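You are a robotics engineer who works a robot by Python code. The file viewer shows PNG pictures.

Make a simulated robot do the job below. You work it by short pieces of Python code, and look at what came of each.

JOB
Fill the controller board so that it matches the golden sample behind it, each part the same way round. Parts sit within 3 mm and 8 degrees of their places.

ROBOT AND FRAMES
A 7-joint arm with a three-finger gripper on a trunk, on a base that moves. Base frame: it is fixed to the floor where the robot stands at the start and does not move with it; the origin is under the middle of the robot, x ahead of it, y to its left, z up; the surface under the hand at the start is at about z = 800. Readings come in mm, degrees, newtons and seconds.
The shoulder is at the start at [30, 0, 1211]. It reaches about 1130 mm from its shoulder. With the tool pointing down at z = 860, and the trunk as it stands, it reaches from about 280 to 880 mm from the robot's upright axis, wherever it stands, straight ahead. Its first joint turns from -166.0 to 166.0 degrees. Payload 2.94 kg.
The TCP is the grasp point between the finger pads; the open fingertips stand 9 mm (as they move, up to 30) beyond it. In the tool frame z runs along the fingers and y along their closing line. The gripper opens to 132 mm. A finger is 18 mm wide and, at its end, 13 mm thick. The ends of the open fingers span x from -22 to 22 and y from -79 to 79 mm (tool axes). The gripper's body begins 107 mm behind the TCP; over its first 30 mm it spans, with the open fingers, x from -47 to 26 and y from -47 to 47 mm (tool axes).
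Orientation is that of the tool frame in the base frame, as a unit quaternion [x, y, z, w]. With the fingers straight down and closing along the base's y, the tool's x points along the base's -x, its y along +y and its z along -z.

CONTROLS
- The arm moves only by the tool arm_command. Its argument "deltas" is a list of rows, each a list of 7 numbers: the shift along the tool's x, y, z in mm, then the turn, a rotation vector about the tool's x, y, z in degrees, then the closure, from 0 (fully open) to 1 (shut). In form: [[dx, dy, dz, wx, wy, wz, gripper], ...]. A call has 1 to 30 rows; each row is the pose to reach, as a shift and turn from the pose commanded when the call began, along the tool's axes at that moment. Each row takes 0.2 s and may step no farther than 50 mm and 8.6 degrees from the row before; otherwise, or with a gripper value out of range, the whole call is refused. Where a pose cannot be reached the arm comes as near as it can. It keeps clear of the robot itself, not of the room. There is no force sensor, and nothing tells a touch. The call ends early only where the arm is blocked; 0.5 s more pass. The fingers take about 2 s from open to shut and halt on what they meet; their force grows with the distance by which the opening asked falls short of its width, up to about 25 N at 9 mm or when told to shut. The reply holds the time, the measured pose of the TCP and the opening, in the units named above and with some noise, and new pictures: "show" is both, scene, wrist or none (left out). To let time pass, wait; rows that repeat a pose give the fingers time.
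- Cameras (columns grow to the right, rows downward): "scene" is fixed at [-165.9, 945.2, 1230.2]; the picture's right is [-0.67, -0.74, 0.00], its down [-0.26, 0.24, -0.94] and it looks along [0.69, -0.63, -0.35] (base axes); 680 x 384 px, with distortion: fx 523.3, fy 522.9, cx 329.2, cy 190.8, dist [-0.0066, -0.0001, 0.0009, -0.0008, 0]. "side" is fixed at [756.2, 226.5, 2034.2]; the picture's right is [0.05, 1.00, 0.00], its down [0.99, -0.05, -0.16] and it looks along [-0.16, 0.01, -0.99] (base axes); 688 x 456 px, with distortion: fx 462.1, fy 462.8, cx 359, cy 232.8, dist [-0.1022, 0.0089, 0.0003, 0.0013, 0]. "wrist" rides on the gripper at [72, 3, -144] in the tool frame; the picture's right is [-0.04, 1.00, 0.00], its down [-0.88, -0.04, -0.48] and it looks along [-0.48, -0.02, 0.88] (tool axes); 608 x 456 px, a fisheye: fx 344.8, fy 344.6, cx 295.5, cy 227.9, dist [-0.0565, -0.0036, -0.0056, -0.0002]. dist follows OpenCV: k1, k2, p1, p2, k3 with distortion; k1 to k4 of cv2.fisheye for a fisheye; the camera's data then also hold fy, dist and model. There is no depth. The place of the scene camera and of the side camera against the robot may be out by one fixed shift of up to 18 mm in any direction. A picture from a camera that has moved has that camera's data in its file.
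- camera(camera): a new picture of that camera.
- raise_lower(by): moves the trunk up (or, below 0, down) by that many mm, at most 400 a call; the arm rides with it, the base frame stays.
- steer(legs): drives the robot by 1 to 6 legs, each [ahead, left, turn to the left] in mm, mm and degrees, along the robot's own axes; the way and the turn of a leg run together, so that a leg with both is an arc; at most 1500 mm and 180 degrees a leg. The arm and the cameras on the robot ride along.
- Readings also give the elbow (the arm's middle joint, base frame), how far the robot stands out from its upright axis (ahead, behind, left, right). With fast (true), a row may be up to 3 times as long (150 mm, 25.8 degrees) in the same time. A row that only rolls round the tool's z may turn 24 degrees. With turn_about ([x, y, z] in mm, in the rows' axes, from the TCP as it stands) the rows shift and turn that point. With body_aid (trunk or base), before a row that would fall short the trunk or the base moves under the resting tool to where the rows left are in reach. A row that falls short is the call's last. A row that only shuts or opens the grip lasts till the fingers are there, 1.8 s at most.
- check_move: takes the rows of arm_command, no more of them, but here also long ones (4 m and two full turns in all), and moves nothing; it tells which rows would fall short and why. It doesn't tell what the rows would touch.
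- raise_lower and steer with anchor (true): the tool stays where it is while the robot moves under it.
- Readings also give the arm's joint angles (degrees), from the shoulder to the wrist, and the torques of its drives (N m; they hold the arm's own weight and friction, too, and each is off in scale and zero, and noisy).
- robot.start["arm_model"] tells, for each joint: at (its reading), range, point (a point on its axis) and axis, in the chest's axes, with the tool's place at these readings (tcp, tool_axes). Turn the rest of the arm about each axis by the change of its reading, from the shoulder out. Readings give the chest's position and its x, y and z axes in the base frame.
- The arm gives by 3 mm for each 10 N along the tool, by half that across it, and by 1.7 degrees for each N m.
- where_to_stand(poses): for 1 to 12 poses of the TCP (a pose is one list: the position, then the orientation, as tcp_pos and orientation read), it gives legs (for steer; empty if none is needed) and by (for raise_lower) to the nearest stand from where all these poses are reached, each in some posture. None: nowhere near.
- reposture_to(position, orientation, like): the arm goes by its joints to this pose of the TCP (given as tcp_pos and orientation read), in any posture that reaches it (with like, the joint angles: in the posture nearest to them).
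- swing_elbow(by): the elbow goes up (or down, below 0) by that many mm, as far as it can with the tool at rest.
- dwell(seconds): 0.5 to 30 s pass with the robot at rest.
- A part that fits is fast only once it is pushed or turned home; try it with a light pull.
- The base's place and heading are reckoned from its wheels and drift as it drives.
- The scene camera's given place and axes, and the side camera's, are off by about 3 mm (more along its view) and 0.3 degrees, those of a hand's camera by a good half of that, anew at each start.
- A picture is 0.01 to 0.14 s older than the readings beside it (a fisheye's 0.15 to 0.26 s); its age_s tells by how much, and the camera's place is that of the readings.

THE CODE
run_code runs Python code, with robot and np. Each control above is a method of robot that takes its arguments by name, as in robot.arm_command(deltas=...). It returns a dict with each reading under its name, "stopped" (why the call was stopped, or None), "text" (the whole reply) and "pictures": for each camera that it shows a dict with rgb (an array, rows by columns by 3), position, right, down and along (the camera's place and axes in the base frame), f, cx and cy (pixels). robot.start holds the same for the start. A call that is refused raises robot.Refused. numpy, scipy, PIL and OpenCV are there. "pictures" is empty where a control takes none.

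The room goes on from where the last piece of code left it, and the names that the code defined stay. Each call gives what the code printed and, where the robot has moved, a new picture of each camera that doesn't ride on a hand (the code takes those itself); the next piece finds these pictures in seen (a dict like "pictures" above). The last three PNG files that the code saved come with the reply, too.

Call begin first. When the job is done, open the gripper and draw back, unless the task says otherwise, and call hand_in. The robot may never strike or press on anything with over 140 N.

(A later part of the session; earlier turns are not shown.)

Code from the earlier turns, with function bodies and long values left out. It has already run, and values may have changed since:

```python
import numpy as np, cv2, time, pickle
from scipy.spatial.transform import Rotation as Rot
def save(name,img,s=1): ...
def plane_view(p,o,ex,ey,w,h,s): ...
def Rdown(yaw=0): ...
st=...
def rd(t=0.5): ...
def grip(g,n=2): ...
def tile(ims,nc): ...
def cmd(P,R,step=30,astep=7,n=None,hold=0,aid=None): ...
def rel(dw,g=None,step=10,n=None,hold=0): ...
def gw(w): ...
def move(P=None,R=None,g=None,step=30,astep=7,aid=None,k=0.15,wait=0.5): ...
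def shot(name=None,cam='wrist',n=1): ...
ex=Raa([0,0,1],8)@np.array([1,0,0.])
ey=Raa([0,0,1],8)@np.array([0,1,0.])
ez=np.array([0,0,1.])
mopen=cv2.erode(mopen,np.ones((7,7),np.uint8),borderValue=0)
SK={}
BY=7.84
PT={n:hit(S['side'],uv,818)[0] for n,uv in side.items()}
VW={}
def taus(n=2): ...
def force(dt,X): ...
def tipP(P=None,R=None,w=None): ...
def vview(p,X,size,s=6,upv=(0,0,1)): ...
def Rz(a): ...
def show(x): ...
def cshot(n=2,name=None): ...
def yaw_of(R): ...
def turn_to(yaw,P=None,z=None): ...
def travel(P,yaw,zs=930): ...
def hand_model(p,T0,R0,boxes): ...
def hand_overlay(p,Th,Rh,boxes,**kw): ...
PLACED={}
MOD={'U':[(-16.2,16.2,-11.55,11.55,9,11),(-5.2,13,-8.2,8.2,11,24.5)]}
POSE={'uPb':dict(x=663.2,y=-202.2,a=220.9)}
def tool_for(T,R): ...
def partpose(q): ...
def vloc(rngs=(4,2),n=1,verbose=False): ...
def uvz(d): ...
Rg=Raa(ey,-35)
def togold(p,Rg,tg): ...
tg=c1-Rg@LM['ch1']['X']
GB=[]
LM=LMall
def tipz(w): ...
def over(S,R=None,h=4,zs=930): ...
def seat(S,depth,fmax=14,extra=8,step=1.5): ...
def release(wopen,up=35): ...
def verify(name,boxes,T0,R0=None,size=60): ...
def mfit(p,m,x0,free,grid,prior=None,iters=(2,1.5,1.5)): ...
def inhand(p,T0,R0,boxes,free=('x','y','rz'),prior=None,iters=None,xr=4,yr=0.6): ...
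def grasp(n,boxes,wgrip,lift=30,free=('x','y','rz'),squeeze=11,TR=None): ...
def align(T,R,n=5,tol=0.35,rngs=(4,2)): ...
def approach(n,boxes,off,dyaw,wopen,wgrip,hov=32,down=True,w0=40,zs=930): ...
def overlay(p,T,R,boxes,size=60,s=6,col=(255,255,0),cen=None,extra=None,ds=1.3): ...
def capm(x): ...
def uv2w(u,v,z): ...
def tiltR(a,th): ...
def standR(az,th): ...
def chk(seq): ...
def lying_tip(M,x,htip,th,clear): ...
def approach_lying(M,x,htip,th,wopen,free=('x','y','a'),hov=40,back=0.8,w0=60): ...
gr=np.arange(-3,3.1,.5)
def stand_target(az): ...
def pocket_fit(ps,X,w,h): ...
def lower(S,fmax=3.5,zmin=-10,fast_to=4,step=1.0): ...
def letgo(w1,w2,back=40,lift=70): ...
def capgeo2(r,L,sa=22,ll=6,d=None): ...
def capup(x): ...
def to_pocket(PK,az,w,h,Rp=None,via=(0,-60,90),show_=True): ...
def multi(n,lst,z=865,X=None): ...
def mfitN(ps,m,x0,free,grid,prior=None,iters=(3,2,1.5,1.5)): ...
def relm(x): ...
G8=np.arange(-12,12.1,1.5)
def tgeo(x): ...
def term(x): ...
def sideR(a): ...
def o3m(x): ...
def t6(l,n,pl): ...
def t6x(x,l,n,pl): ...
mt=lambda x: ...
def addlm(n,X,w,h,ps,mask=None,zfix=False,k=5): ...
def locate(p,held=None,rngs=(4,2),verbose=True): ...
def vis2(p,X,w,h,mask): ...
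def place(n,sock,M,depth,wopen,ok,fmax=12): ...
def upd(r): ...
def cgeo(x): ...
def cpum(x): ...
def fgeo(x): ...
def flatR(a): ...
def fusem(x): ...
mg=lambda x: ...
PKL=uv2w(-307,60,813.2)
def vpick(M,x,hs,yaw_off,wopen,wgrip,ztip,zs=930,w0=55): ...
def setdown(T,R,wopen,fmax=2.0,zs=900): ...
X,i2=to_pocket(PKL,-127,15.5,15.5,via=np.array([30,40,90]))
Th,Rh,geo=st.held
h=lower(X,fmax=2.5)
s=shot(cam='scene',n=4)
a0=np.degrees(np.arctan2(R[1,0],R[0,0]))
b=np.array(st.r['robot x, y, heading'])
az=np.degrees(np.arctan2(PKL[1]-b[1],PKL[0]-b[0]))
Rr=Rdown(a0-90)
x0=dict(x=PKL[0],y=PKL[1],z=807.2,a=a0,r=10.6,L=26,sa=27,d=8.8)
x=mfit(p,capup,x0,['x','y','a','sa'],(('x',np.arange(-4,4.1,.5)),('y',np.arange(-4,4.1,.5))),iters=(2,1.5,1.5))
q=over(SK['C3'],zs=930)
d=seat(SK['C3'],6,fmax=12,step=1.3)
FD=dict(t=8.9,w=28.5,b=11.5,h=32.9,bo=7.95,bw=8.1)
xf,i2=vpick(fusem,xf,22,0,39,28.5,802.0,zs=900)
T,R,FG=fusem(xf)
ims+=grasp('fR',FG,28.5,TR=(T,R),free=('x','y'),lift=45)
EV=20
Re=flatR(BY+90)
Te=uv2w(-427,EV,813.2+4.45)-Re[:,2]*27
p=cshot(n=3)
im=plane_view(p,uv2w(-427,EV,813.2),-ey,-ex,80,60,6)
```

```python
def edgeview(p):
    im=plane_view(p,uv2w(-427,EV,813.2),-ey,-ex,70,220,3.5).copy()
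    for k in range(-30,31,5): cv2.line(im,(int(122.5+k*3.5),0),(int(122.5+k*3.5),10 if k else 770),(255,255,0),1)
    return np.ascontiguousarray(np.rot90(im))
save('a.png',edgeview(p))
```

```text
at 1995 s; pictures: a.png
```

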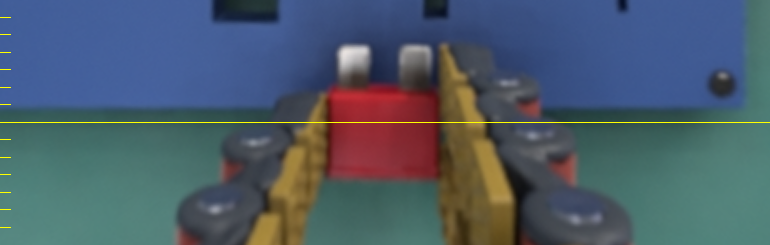

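```python
UE=-422.6
def on_edge(name):
    Te=uv2w(UE,EV,813.2+4.45)-Re[:,2]*27.3
    Pt,Rt=tool_for(Te+[0,0,8],Re); cmd(Pt,Rt,step=4); rd(0.5)
    h=lower(Te,fmax=2,zmin=-4,fast_to=4,step=0.8)
    rel([0,0,max(0,st.F[2]-0.8)/2.6]); rel([0,0,0.0])
    for w in (26,33,44): grip(gw(w),2)
    st.held=None; rd(0.5); rel([0,0,8],step=3); rel([0,0,25],step=12); rd(0.6)
    c=Te+Re[:,2]*20; x=dict(FD,x=c[0],y=c[1],a=BY+90,zt=813.2)
    p=cshot(n=3); x=mfit(p,fusem,x,('x','y','a'),(('x',gr),('y',gr))); print(show(x)); ims=[overlay(p,*fusem(x))]
    T,R,_=fusem(x); travel([*T[:2],930],BY-90,zs=930); grip(gw(60),2)
    Rt=tiltR(x['a'],45); move(T+R[:,2]*24+[0,0,32]-Rt[:,2]*30,Rt,step=15,astep=6); rd(0.6)
    p=cshot(n=5); x=mfit(p,fusem,x,('x','y','a'),(('x',gr),('y',gr))); print(show(x)); ims.append(overlay(p,*fusem(x)))
    T,R,_=fusem(x); ims.append(plane_view(p,T+R[:,2]*33,R[:,1]*-1 if np.cross(ez,R[:,2])@R[:,1]<0 else R[:,1],-ez,36,16,12))
    return x,ims
xf,ims=on_edge('fR')
for k,n in((0,'F1'),(0,'F2'),(1,'F3')):
    q=min([q for q in GB if vis2(q,SK[n]+[0,0,21],30,10,mopen)],key=lambda q:np.linalg.norm(q['position']-SK[n]))
    ims.append(plane_view(q,SK[n]+[0,0,21.5],-ey,-ex,36,16,12))
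save('a.png',tile(ims,3))
```

```text
3.2/0.0 2.4/-0.1 1.6/0.7 0.8/1.3 0.0/2.6 F [ 0.44 -0.19  2.63] read-cmd [-0.4   0.04  0.24]
{'t': 8.9, 'w': 28.5, 'b': 11.5, 'h': 32.9, 'bo': 7.95, 'bw': 8.1, 'x': 390.09, 'y': 514.97, 'a': 97.75, 'zt': 813.2, '_res': 0.28, '_n': 102}
{'t': 8.9, 'w': 28.5, 'b': 11.5, 'h': 32.9, 'bo': 7.95, 'bw': 8.1, 'x': 390.16, 'y': 513.6, 'a': 96.45, 'zt': 813.2, '_res': 0.39, '_n': 89}
at 2022 s; pictures: scene, side, a.png
```

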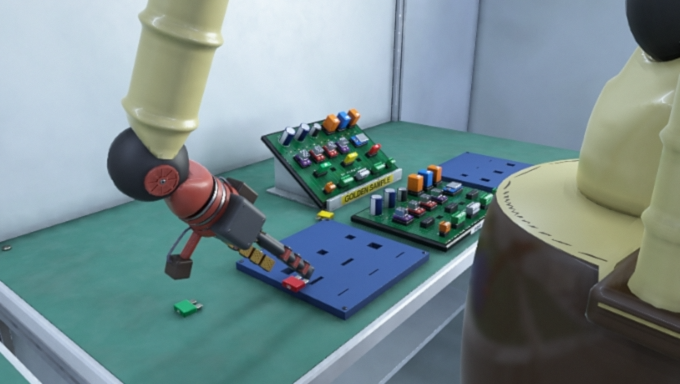

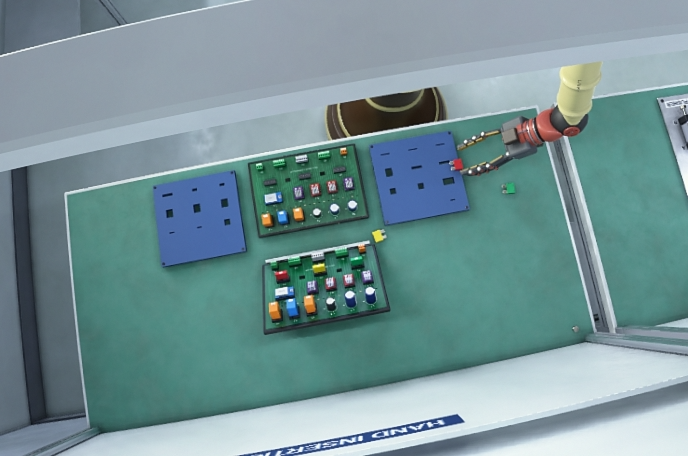

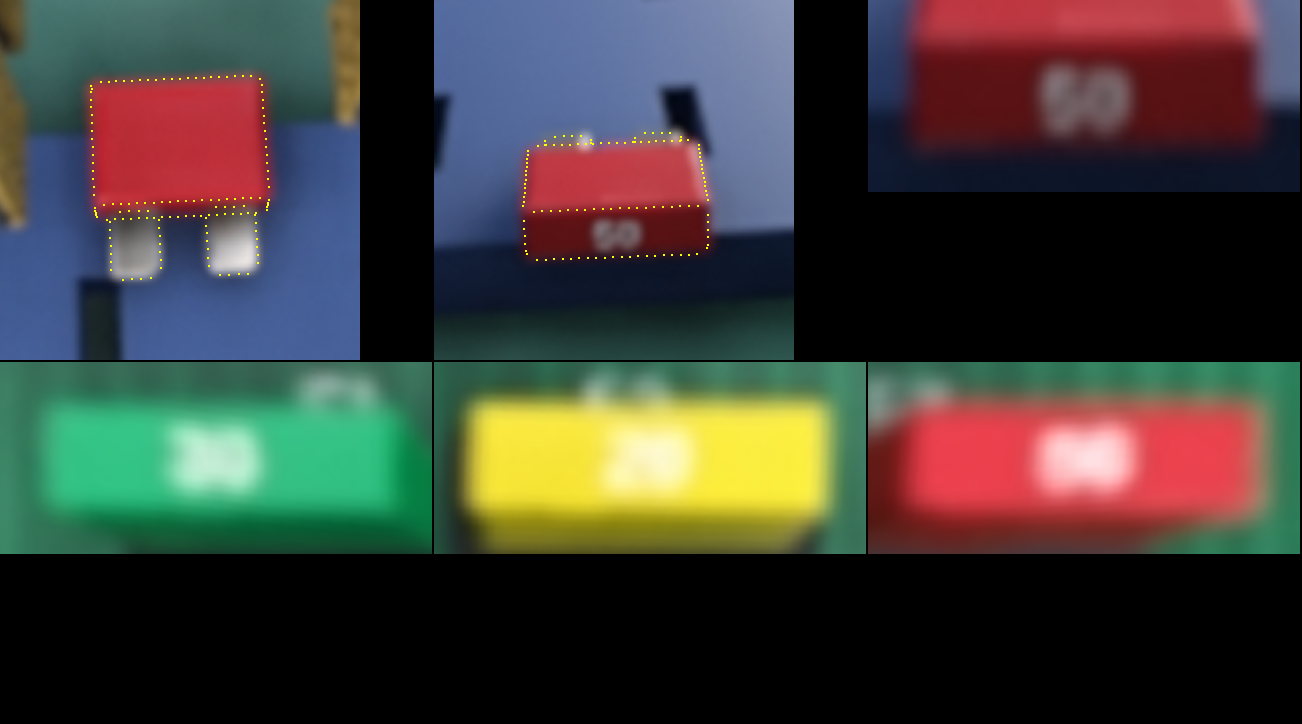

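```python
def edge_grasp(name,x,se,s0=22.2):
    x=dict(x,a=BY+90 if abs(x['a']-BY-90)<2 else x['a']); Rt=tiltR(x['a'],45); wo=40; tz=tipz(wo); g3_=np.arange(-4,4.1,.8)
    def tp(x,back):
        T,R,_=fusem(x); c=T+R[:,2]*s0; c[2]=813.2+(se-s0); return c-Rt[:,2]*(tz+back)
    st.g=gw(wo); cmd(tp(x,30),Rt,step=8,hold=4); rd(0.6)
    for back in (16,5):
        p=cshot(); x=mfit(p,fusem,x,('x','y'),(('x',gr),('y',g3_))); cmd(tp(x,back),Rt,step=4); rd(0.6)
    rel(Rt[:,2]*0.9); t0=taus(2); Fs=[]
    for i in range(10):
        rel(Rt[:,2]*0.9); F=force(taus(2)-t0,tipP()); f=-F@Rt[:,2]; Fs.append(round(float(f),1))
        if f>2.2: break
    else: raise RuntimeError('no edge found %s'%Fs)
    print('F',Fs,uvz(F),'past nominal',(st.Pc-tp(x,0))@Rt[:,2])
    p=cshot(n=3); T,R,geo=fusem(x)
    Rh=st.Rc.T@R; Th=st.Rc.T@(T-st.Pc); Th[2]+=tz-(Th+Rh@np.array([-4.45,0,se]))[2]
    Th,Rh=inhand(p,Th,Rh,geo,free=('x','y')); ims=[hand_overlay(p,Th,Rh,geo)]
    print('tip in part (t from mid, y, s)',Rh.T@(np.array([0,0,tz])-Th))
    rel(-Rt[:,2]*(f/2.8+0.6)); rd(0.5); p=cshot(n=3); Th=Th+[0,0,0.6]
    grip(gw(31),2); grip(gw(18),3); rd(0.5); print('width',st.w)
    rel([0,0,4],step=2); rel([0,0,36],step=10); rd(0.6); p=cshot(n=3); print('width',st.w)
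    Th,Rh=inhand(p,Th,Rh,geo,free=('x','y'),yr=1.8); st.held=(Th,Rh,geo); st.ph=p; ims.append(hand_overlay(p,Th,Rh,geo))
    inhand(p,Th,Rh,geo,free=('x','y','rx','ry','rz'),xr=0.4,prior=dict(ry=5,rx=5,rz=5))
    return ims
ims=edge_grasp('fR',xf,27.35)
save('a.png',tile(ims,2))
```

```text
F [-0.2, 0.4, 0.8, 3.7] [-3.15 -0.41  2.14] past nominal -0.49999999999997874
in hand {'x': -0.51, 'y': -0.26, 'z': 0, 'rx': 0, 'ry': 0, 'rz': 0, '_res': 0.25, '_n': 93}
tip in part (t from mid, y, s) [ 0.34  0.26 22.56]
width 29.0
width 29.0
in hand {'x': 1.07, 'y': 0.03, 'z': 0, 'rx': 0, 'ry': 0, 'rz': 0, '_res': 0.74, '_n': 66}
in hand {'x': 0.02, 'y': 0.16, 'z': 0, 'rx': 2.39, 'ry': 2.34, 'rz': 1.1, '_res': 0.25, '_n': 66}
at 2041 s; pictures: scene, side, a.png
```

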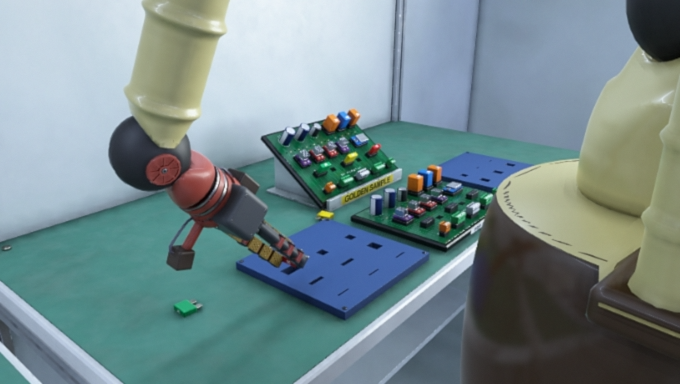

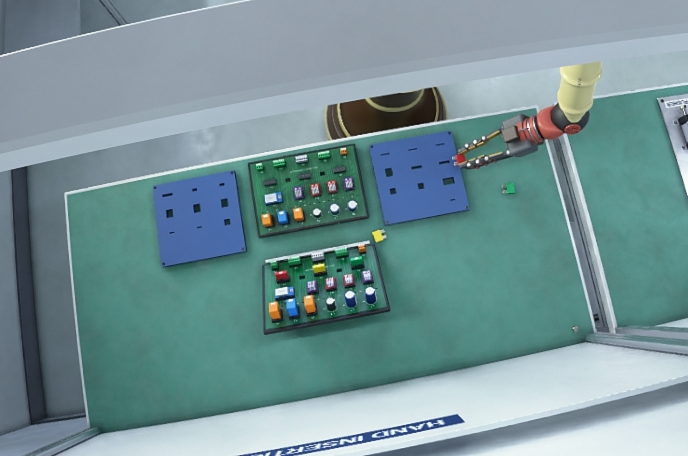

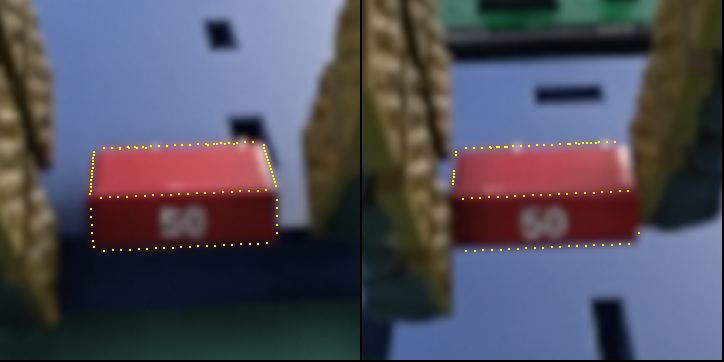

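```python
def fuse_over(S,Rp,h=30):
    Pt,Rt=tool_for(S+[0,0,h],Rp); yw=yaw_of(Rt)
    move([st.Pc[0],st.Pc[1],950],step=15); move(st.Pc,Rdown(BY-90)); turn_to(yw,[Pt[0]+10,Pt[1],960])
    c=chk([(Pt+[0,0,60],Rt),(Pt,Rt),(Pt-[0,0,h+12],Rt)]); assert c.startswith('every'),c
    move(Pt+[0,0,60],Rt,step=15,astep=5); move(Pt,Rt,step=10); print(st.q,st.r['elbow'])
fuse_over(SK['F3'],Rz(BY))
p=cshot(n=5); q=locate(p,st.held); print(st.lres)
Th2,Rh2=inhand(p,*st.held,free=('x','y','rx','ry','rz'),xr=0.4,prior=dict(ry=5,rx=5,rz=5))
save('a.png',tile([hand_overlay(p,*st.held,size=40,s=12),hand_overlay(p,Th2,Rh2,FG,size=40,s=12)],2)); save('b.png',p['rgb'][::-1,::-1].copy())
```

```text
[ 28.4  57.7  22.1  53.5 -24.6  85.5 -25.3] [337.4, 191.0, 1348.8]
locate n=19 res 0.17 [ 0.24 -1.22 -1.58  0.22  0.01 -0.28]
{'F1': 0.16, 'F2': 0.29, 'F3': 0.06, 'ch1': 0.17, 't1': 0.08, 'd0': 0.03, 'd1': 0.11, 'd7': 0.06, 'd8': 0.43, 'lX2': 0.26, 'lX3': 0.18, 'pR2': 1.33, 'pR3': 1.4, 'lX1': 0.08, 'lF1': 0.04, 'lF3': 0.14, 'pU2': 0.56, 'pU3': 0.68, 'pU1': 0.45}
in hand {'x': 0.57, 'y': -0.07, 'z': 0, 'rx': 1.56, 'ry': 1.08, 'rz': 1.29, '_res': 0.22, '_n': 73}
at 2057 s; pictures: scene, side, a.png, b.png
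```

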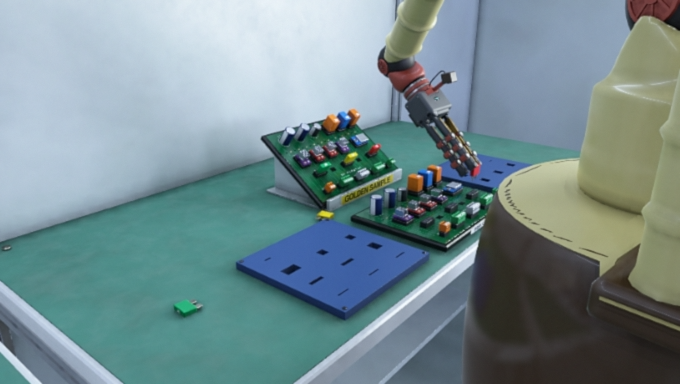

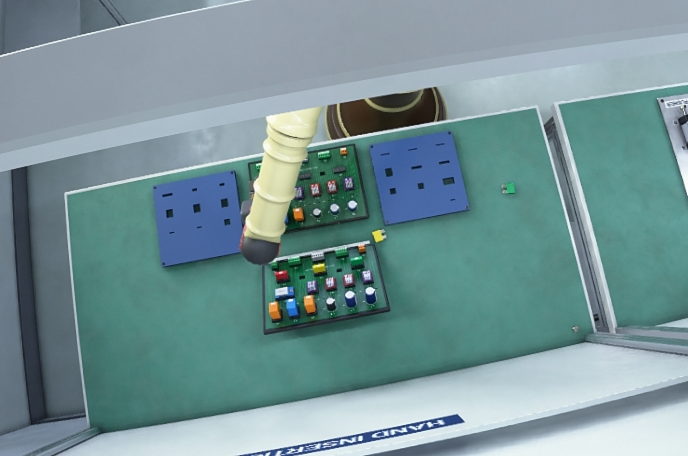

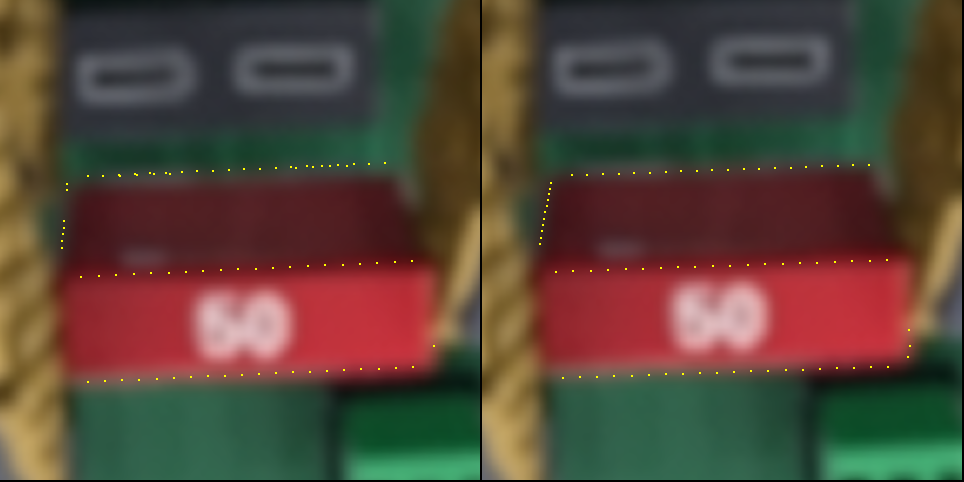

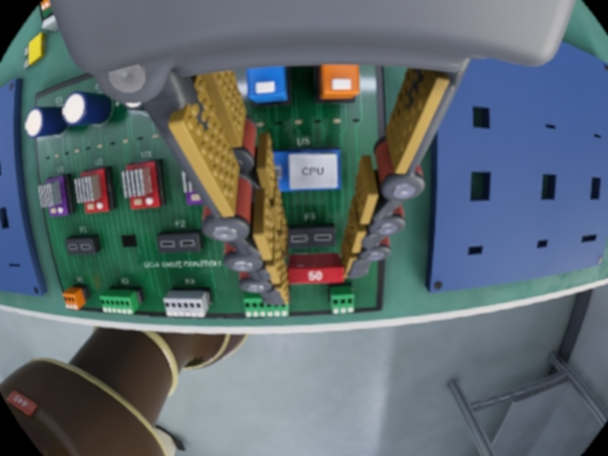

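```python
for k in('pR1','pR2','pR3','pL1'): LM.pop(k,None)
st.held=(Th2,Rh2,FG)
def fuse_in(S,Rp,depth=8):
    q=align(S+[0,0,18],Rp,n=3,tol=0.7); rel([0,0,-14],step=5); q=align(S+[0,0,4],Rp,tol=0.5,n=4); out=[];bs=[]
    for i in range(18):
        rel([0,0,-1.0]); t=taus(2)
        if i<2: bs.append(t); st.t0=np.mean(bs,0)
        F=force(t-st.t0,tipP()); q=vloc(); st.qv=q; e=uvz(partpose(q)[0]-S); out.append('%.1f/%.0fN'%(e[2],F[2]))
        if F[2]>5 or np.linalg.norm(F)>9 or e[2]<-depth: break
    print(' '.join(out)); print('end',e,'F',uvz(F)); st.F=F; return e[2]
d=fuse_in(SK['F3'],Rz(BY))
s=shot(cam='scene',n=4)
save('a.png',tile([hand_overlay(st.qv,*st.held,size=60,s=6),vview(s,SK['F3']+[0,0,15],(90,90),4)[0]],2))
```

```text
align 2.04 0.87 0.54 err [ 0.54 -0.04 -0.42] [0.04 0.01 0.08]
align 0.38 err [ 0.11 -0.36  0.47] [-0.07 -0.2  -0.4 ]
3.5/0N 1.3/-0N 0.4/0N 0.4/0N -0.3/1N -1.3/1N -2.6/0N -3.2/1N -4.5/0N -5.2/1N -6.1/1N -6.9/2N -8.2/2N
end [ 0.5  -0.25 -8.24] F [ 3.57 -1.7   1.6 ]
at 2081 s; pictures: scene, side, a.png
```

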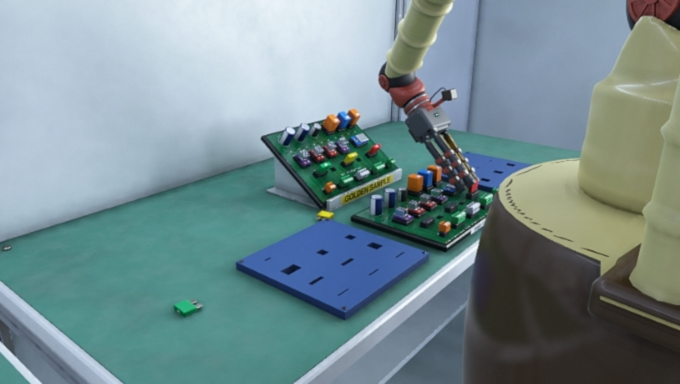

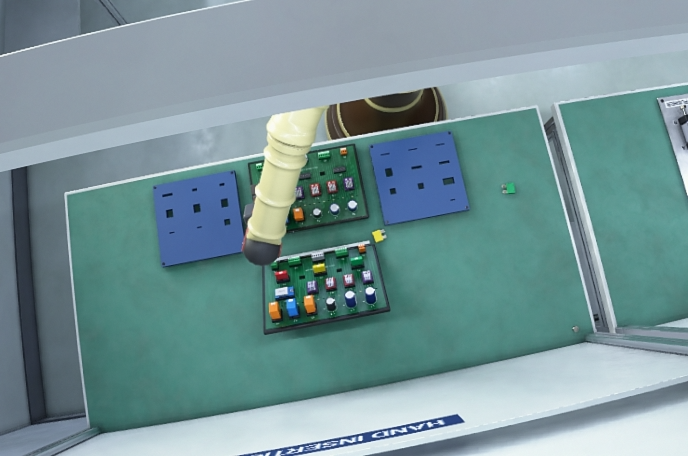

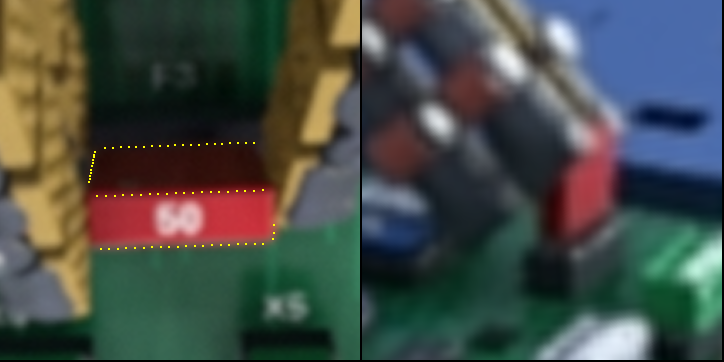

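```python
def fuse_go(sock):
    for w in (26,33,40): grip(gw(w),2)
    rd(0.5); st.held=None; rel(-st.Rc[:,2]*12+[0,0,5],step=4); rel(-st.Rc[:,2]*10+[0,0,45],step=10); rd(0.5)
    PLACED[sock]=(SK[sock]+[0,0,-11.3],Rz(BY),FG); move(st.Pc+[0,0,40],Rdown(BY),step=15,astep=6)
fuse_go('F3'); grip(0,2)
ims=[]
for n in('F3','F2','F1'):
    X=Rg@(SK[n]+[0,0,21.5])+tg; move([X[0]-38,X[1]-5,925]); p=cshot(n=6)
    LMall=LM; LM={k:l for k,l in LMall.items() if k[0] in 'cdtl'}
    q=locate(togold(p,Rg,tg),None,(5,3,2)); LM=LMall; GB.append(q)
    ims.append(plane_view(q,SK[n]+[0,0,21.5],-ey,-ex,36,16,12))
move([500,200,930])
save('a.png',tile(ims,3))
```

```text
locate n=10 res 0.18 [ 0.39  0.2   2.77  0.05  0.15 -0.05]
locate n=16 res 0.11 [ 0.4   0.23  1.2   0.07 -0.   -0.04]
locate n=13 res 0.10 [-0.16  0.9   1.66 -0.09 -0.07  0.  ]
at 2100 s; pictures: scene, side, a.png
```

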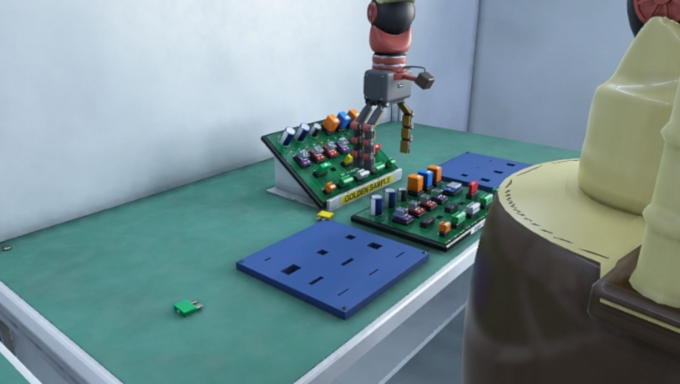

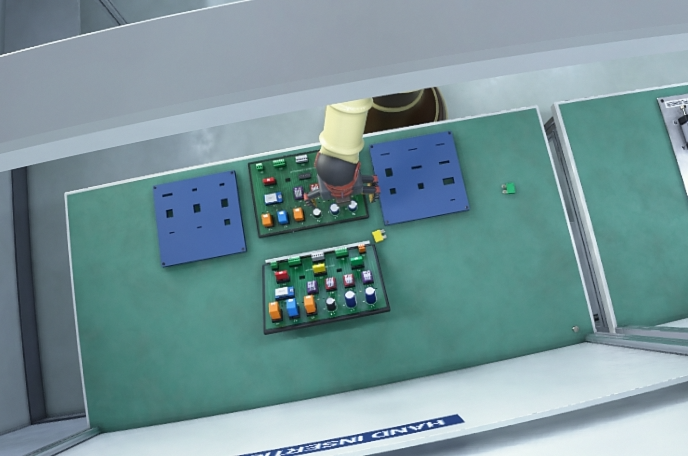

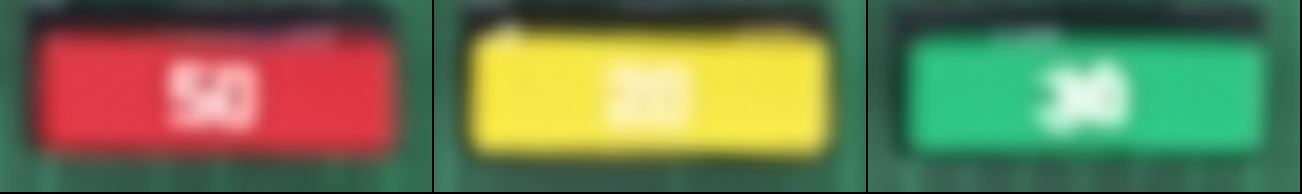

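```python
c=PT['fG']+ex*8+ey*3
xG=mfitN(VW['fG'],fusem,dict(FD,x=c[0],y=c[1],a=93.5),['x','y','a'],G8); print(show(xG))
travel([450,450,930],50)
xG,ims=vpick(fusem,xG,22,0,39,28.5,802.0,zs=900); ims=ims[1:]
T,R,_=fusem(xG); ims+=grasp('fG',FG,28.5,TR=(T,R),free=('x','y'),lift=45)
setdown(uv2w(UE,EV,813.2+4.45)-Re[:,2]*27.3,Re,39,zs=890); rd(0.5)
def edge_u(p):
    im=plane_view(p,uv2w(UE,EV,813.2),-ey,-ex,24,220,4).astype(float); b=im[...,2]-im[...,1]; us=[]
    for r0 in (20,60,100,740,780,820):
        g=np.diff(cv2.GaussianBlur(b[r0:r0+30].mean(0)[None],(0,0),1.5)[0]); us.append(UE+(g.argmax()+.5-48)/4)
    print('edge',np.round(us,1)); return float(np.median(us))
print(edge_u(cshot(n=2)))
src_='x'
def on_edge(name):
    Te=uv2w(edge_u(cshot(n=2)),EV,813.2+4.45)-Re[:,2]*27.3
    Pt,Rt=tool_for(Te+[0,0,8],Re); cmd(Pt,Rt,step=4); rd(0.5)
    h=lower(Te,fmax=2,zmin=-4,fast_to=4,step=0.8)
    rel([0,0,max(0,st.F[2]-0.8)/2.6])
    for w in (26,33,44): grip(gw(w),2)
    st.held=None; rd(0.5); rel([0,0,8],step=3); rel([0,0,25],step=12); rd(0.6)
    c=Te+Re[:,2]*20; x=dict(FD,x=c[0],y=c[1],a=BY+90,zt=813.2)
    p=cshot(n=3); x=mfit(p,fusem,x,('x','y','a'),(('x',gr),('y',gr))); print(show(x)); ims=[overlay(p,*fusem(x))]
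    T,R,_=fusem(x); se=(uv2w(edge_u(p),EV,813.2)-T)@R[:,2]; print('se',se); a=x['a']
    travel([*T[:2],930],BY-90,zs=930); grip(gw(60),2)
    Rt=tiltR(x['a'],45); move(T+R[:,2]*24+[0,0,32]-Rt[:,2]*30,Rt,step=15,astep=6); rd(0.6)
    p=cshot(n=5); x=mfit(p,fusem,x,('x','y'),(('x',gr),('y',gr))); print(show(x)); ims.append(overlay(p,*fusem(x)))
    T,R,_=fusem(x); ims.append(plane_view(p,T+R[:,2]*33,np.cross(ez,R[:,2]),-ez,30,16,12))
    return x,se,ims
xG,se,i2=on_edge('fG')
save('a.png',tile(ims+i2,5))
```

```text
{'t': 8.9, 'w': 28.5, 'b': 11.5, 'h': 32.9, 'bo': 7.95, 'bw': 8.1, 'x': 459.95, 'y': 660.28, 'a': 93.14, '_res': 0.25, '_n': 116}
{'t': 8.9, 'w': 28.5, 'b': 11.5, 'h': 32.9, 'bo': 7.95, 'bw': 8.1, 'x': 457.78, 'y': 659.23, 'a': 93.97, '_res': 0.45, '_n': 109}
down F [-0.64  0.51 -0.1 ] off [ 0.19 -0.47  0.  ] [ 1.73  0.45 -0.06]
width 29.1
width 29.1
in hand {'x': -0.48, 'y': 0.49, 'z': 0, 'rx': 0, 'ry': 0, 'rz': 0, '_res': 0.32, '_n': 75}
Th [22.    0.33 27.53]
edge [-423.2 -423.5 -423.5 -424.5 -424.5 -424.5]
-423.975
edge [-423.2 -423.5 -423.5 -424.5 -424.5 -424.5]
3.2/0.0 2.4/-0.1 1.6/0.0 0.8/-0.1 0.0/4.0 F [-0.4   0.29  3.96] read-cmd [0.44 0.52 0.74]
{'t': 8.9, 'w': 28.5, 'b': 11.5, 'h': 32.9, 'bo': 7.95, 'bw': 8.1, 'x': 390.07, 'y': 515.35, 'a': 97.88, 'zt': 813.2, '_res': 0.24, '_n': 101}
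edge [-423.5 -423.5 -423.5 -424.2 -424.2 -424.2]
se 28.252379928848992
{'t': 8.9, 'w': 28.5, 'b': 11.5, 'h': 32.9, 'bo': 7.95, 'bw': 8.1, 'x': 390.1, 'y': 513.78, 'a': 97.88, 'zt': 813.2, '_res': 0.42, '_n': 92}
at 2160 s; pictures: scene, side, a.png
```

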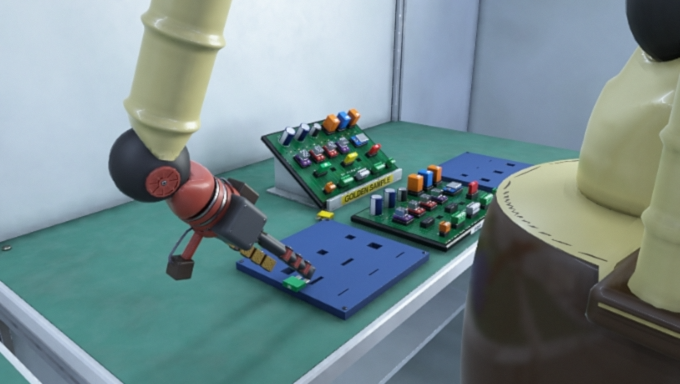

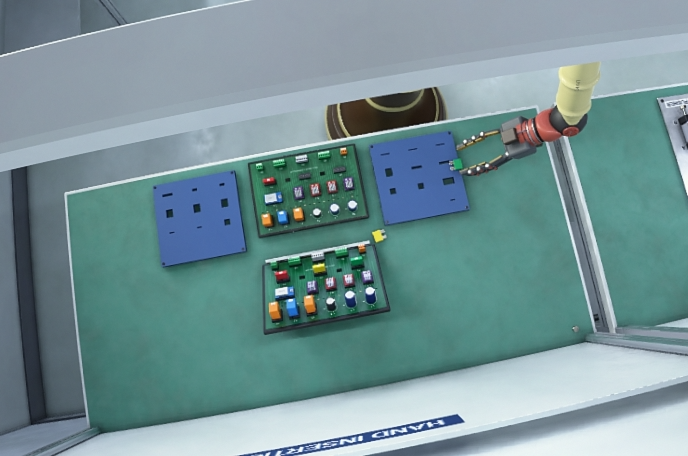

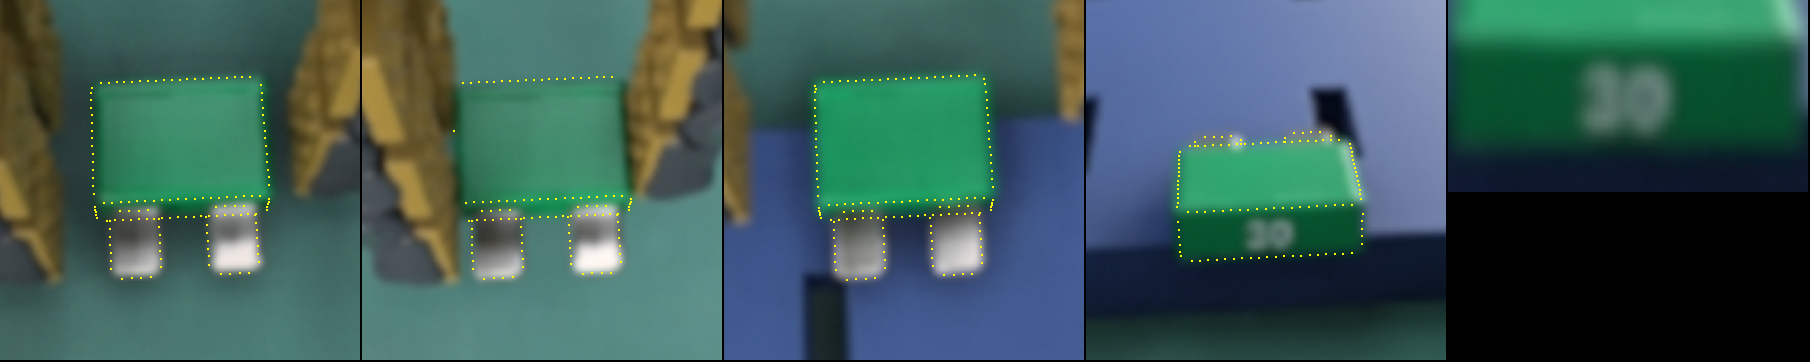

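```python
ims=edge_grasp('fG',xG,se,s0=22.7)
fuse_over(SK['F1'],Rz(BY))
p=cshot(n=5); q=locate(p,st.held); print(st.lres)
Th2,Rh2=inhand(p,*st.held,free=('x','y','rx','ry','rz'),xr=1.2,prior=dict(ry=5,rx=5,rz=5))
save('a.png',tile([ims[1],hand_overlay(p,*st.held,size=40,s=12),hand_overlay(p,Th2,Rh2,FG,size=40,s=12)],3))
```

```text
F [-0.1, 0.2, 1.4, 1.6, 4.1] [-3.63  0.03  2.23] past nominal 0.40000000000003094
in hand {'x': -0.47, 'y': 0.22, 'z': 0, 'rx': 0, 'ry': 0, 'rz': 0, '_res': 0.23, '_n': 91}
tip in part (t from mid, y, s) [ 0.77 -0.22 23.03]
width 29.2
width 29.2
in hand {'x': 0.76, 'y': -0.19, 'z': 0, 'rx': 0, 'ry': 0, 'rz': 0, '_res': 0.48, '_n': 61}
in hand {'x': 0.11, 'y': 0.25, 'z': 0, 'rx': 1.62, 'ry': 2.39, 'rz': 0.02, '_res': 0.25, '_n': 61}
[ 14.7  43.3  32.1  69.5 -15.9  77.9 -12.9] [336.3, 292.0, 1409.7]
locate n=15 res 0.13 [ 0.7   0.38 -0.45  0.24 -0.01 -0.19]
{'F2': 0.13, 'ch2': 0.1, 't1': 0.07, 't2': 0.09, 'd0': 0.13, 'd6': 0.2, 'd7': 0.13, 'd8': 0.04, 'lX3': 0.16, 'lX4': 0.06, 'lX5': 0.13, 'lF1': 0.23, 'lF2': 0.09, 'lF3': 0.11, 'pU4': 0.61}
in hand {'x': 0.37, 'y': -0.4, 'z': 0, 'rx': -7.22, 'ry': -0.85, 'rz': -2.22, '_res': 0.23, '_n': 56}
at 2194 s; pictures: scene, side, a.png
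```

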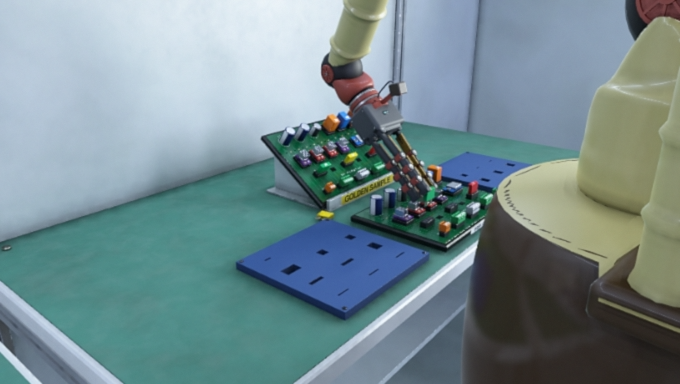

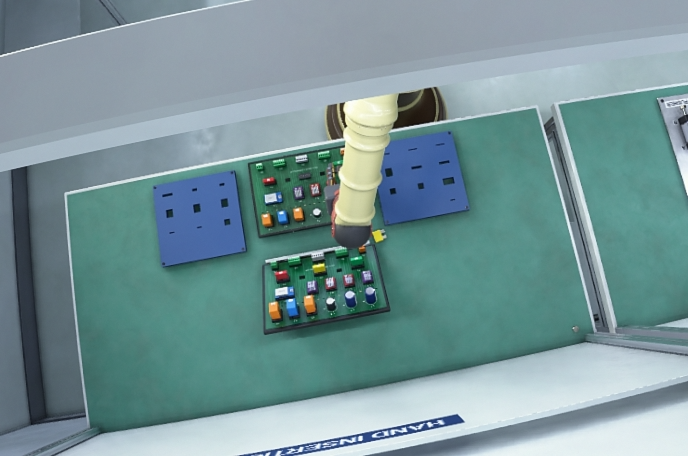

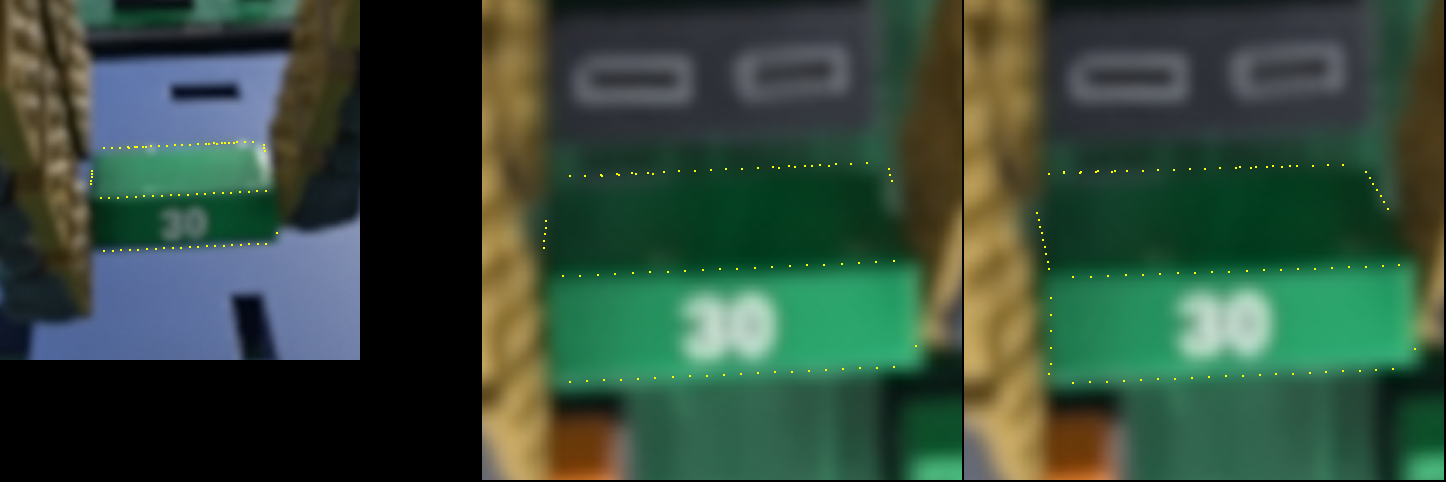

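```python
m=hand_model(p,*st.held); T,R,_=m(dict(x=0.3,y=0,z=0,rx=0.8,ry=1.0,rz=0.5)); st.held=(p['R'].T@(T-p['P']),p['R'].T@R,FG)
d=fuse_in(SK['F1'],Rz(BY),depth=7.5)
s=shot(cam='scene',n=4)
save('a.png',tile([hand_overlay(st.qv,*st.held,size=60,s=6),vview(s,SK['F1']+[0,0,15],(90,90),4)[0]],2))
```

```text
align 0.18 0.90 0.45 err [-0.06 -0.44  0.17] [ 0.   -0.28  0.03]
align 0.65 0.65 0.54 0.79 err [-0.66 -0.43  0.27] [-0.01 -0.27  0.01]
3.2/0N 2.2/0N 1.4/0N 0.8/-0N -0.9/1N -2.6/1N -2.7/-0N -4.0/1N -5.0/1N -5.7/1N -7.2/-0N -7.9/0N
end [ 0.69 -0.37 -7.95] F [ 0.37 -1.52  0.45]
at 2220 s; pictures: scene, side, a.png
```

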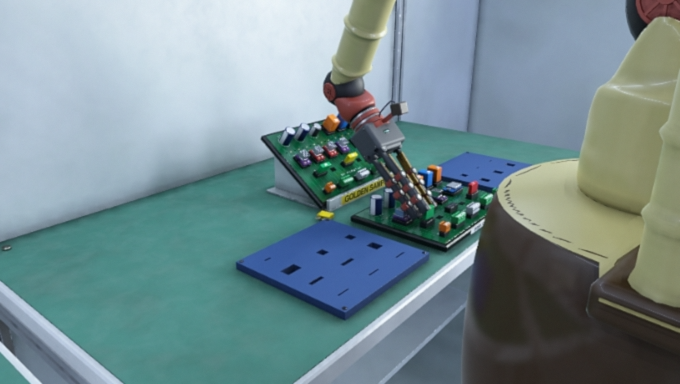

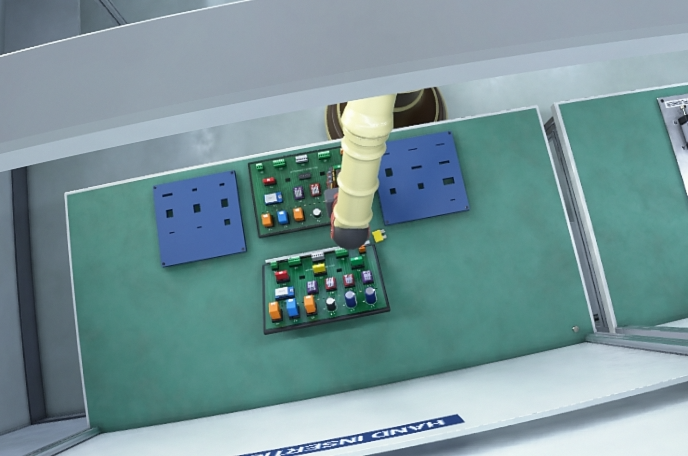

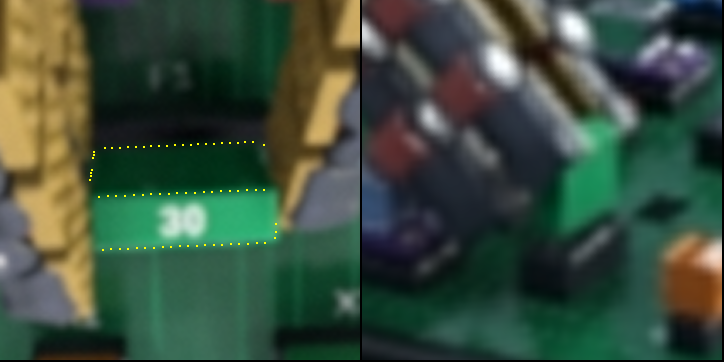

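```python
fuse_go('F1'); grip(gw(70),2)
c=PT['fY']+ex*11-ey*2
xY=mfitN(VW['fY'],fusem,dict(FD,x=c[0],y=c[1],a=-72.5),['x','y','a'],G8); print(show(xY))
T,R,_=fusem(xY); c=T+R[:,2]*22
travel([*(c[:2]+Rdown(107.5)[:2,0]*-45),905],107.5,zs=930); p=cshot(n=3); xY=mfit(p,fusem,xY,('x','y','a'),(('x',gr),('y',gr))); print(show(xY))
T,R,_=fusem(xY); c=T+R[:,2]*22; lat=np.cross(ez,R[:,2]); ims=[]
for z in (802,814,830):
    im=plane_view(p,np.array([c[0],c[1],z]),R[:,2],-lat,120,130,4).copy()
    for a0,a1,b0,b1 in((-10.5,10.5,19.5,37),(-23.5,23.5,-37,-19.5)): cv2.rectangle(im,(int(240+a0*4),int(260-b1*4)),(int(240+a1*4),int(260-b0*4)),(255,255,0),1)
    ims.append(im)
save('a.png',tile(ims,3))
```

```text
{'t': 8.9, 'w': 28.5, 'b': 11.5, 'h': 32.9, 'bo': 7.95, 'bw': 8.1, 'x': 575.55, 'y': 289.91, 'a': -72.23, '_res': 0.28, '_n': 118}
{'t': 8.9, 'w': 28.5, 'b': 11.5, 'h': 32.9, 'bo': 7.95, 'bw': 8.1, 'x': 575.09, 'y': 288.73, 'a': -72.03, '_res': 0.25, '_n': 110}
at 2235 s; pictures: scene, side, a.png
```

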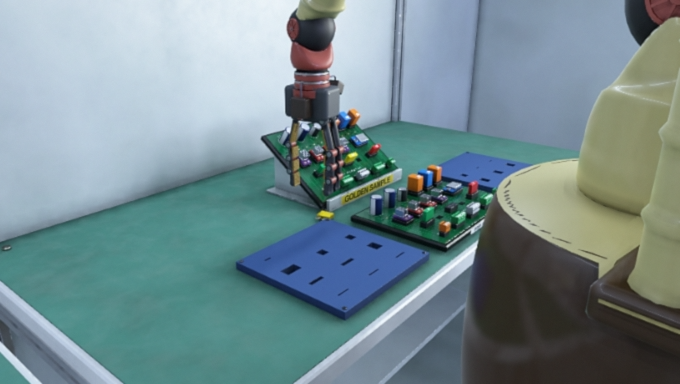

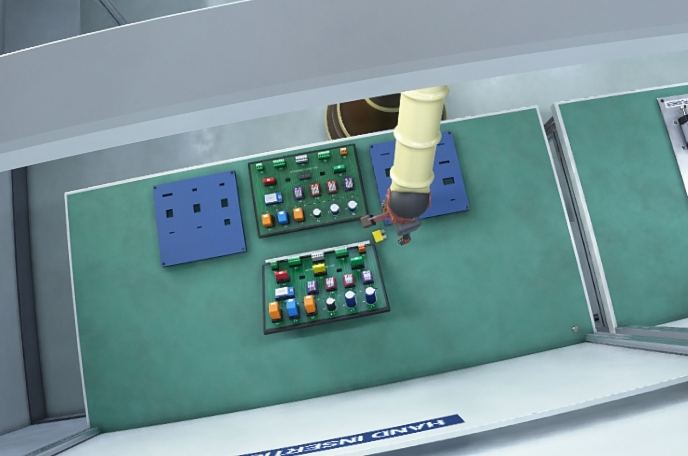

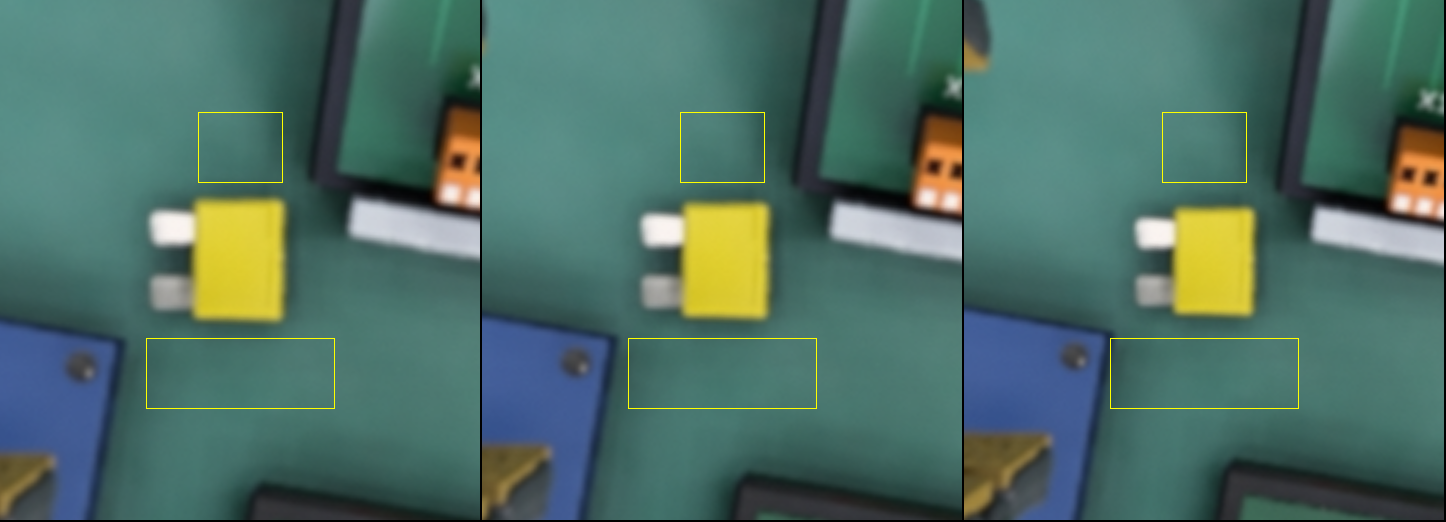

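```python
xY,ims=vpick(fusem,xY,23,180,39,28.5,802.0,zs=905,w0=46); ims=ims[1:]
T,R,_=fusem(xY); ims+=grasp('fY',FG,28.5,TR=(T,R),free=('x','y'),lift=60)
travel([500,400,930],20)
setdown(uv2w(UE,EV,813.2+4.45)-Re[:,2]*27.3,Re,39,zs=900); rd(0.5)
xY,se,i2=on_edge('fY')
save('a.png',tile(ims+i2,5))
```

```text
{'t': 8.9, 'w': 28.5, 'b': 11.5, 'h': 32.9, 'bo': 7.95, 'bw': 8.1, 'x': 574.64, 'y': 290.08, 'a': -72.28, '_res': 0.29, '_n': 96}
down F [ 0.6   0.54 -0.05] off [0.12 0.48 0.  ] [-0.63 -0.43  0.04]
width 29.5
width 29.5
in hand {'x': 0.6, 'y': 0.34, 'z': 0, 'rx': 0, 'ry': 0, 'rz': 0, '_res': 0.43, '_n': 77}
Th [-22.82   0.08  27.53]
edge [-427.2 -427.2 -422.7 -427.  -427.  -423.2]
3.2/0.0 2.4/0.6 1.6/0.3 0.8/2.1 F [-0.17  0.21  2.06] read-cmd [ 1.28 -0.2  -0.76]
{'t': 8.9, 'w': 28.5, 'b': 11.5, 'h': 32.9, 'bo': 7.95, 'bw': 8.1, 'x': 389.19, 'y': 518.7, 'a': 96.72, 'zt': 813.2, '_res': 0.25, '_n': 112}
edge [-427.2 -427.  -427.2 -427.2 -427.2 -423.5]
se 28.192738989492632
{'t': 8.9, 'w': 28.5, 'b': 11.5, 'h': 32.9, 'bo': 7.95, 'bw': 8.1, 'x': 389.56, 'y': 518.07, 'a': 96.72, 'zt': 813.2, '_res': 0.26, '_n': 91}
at 2288 s; pictures: scene, side, a.png
```

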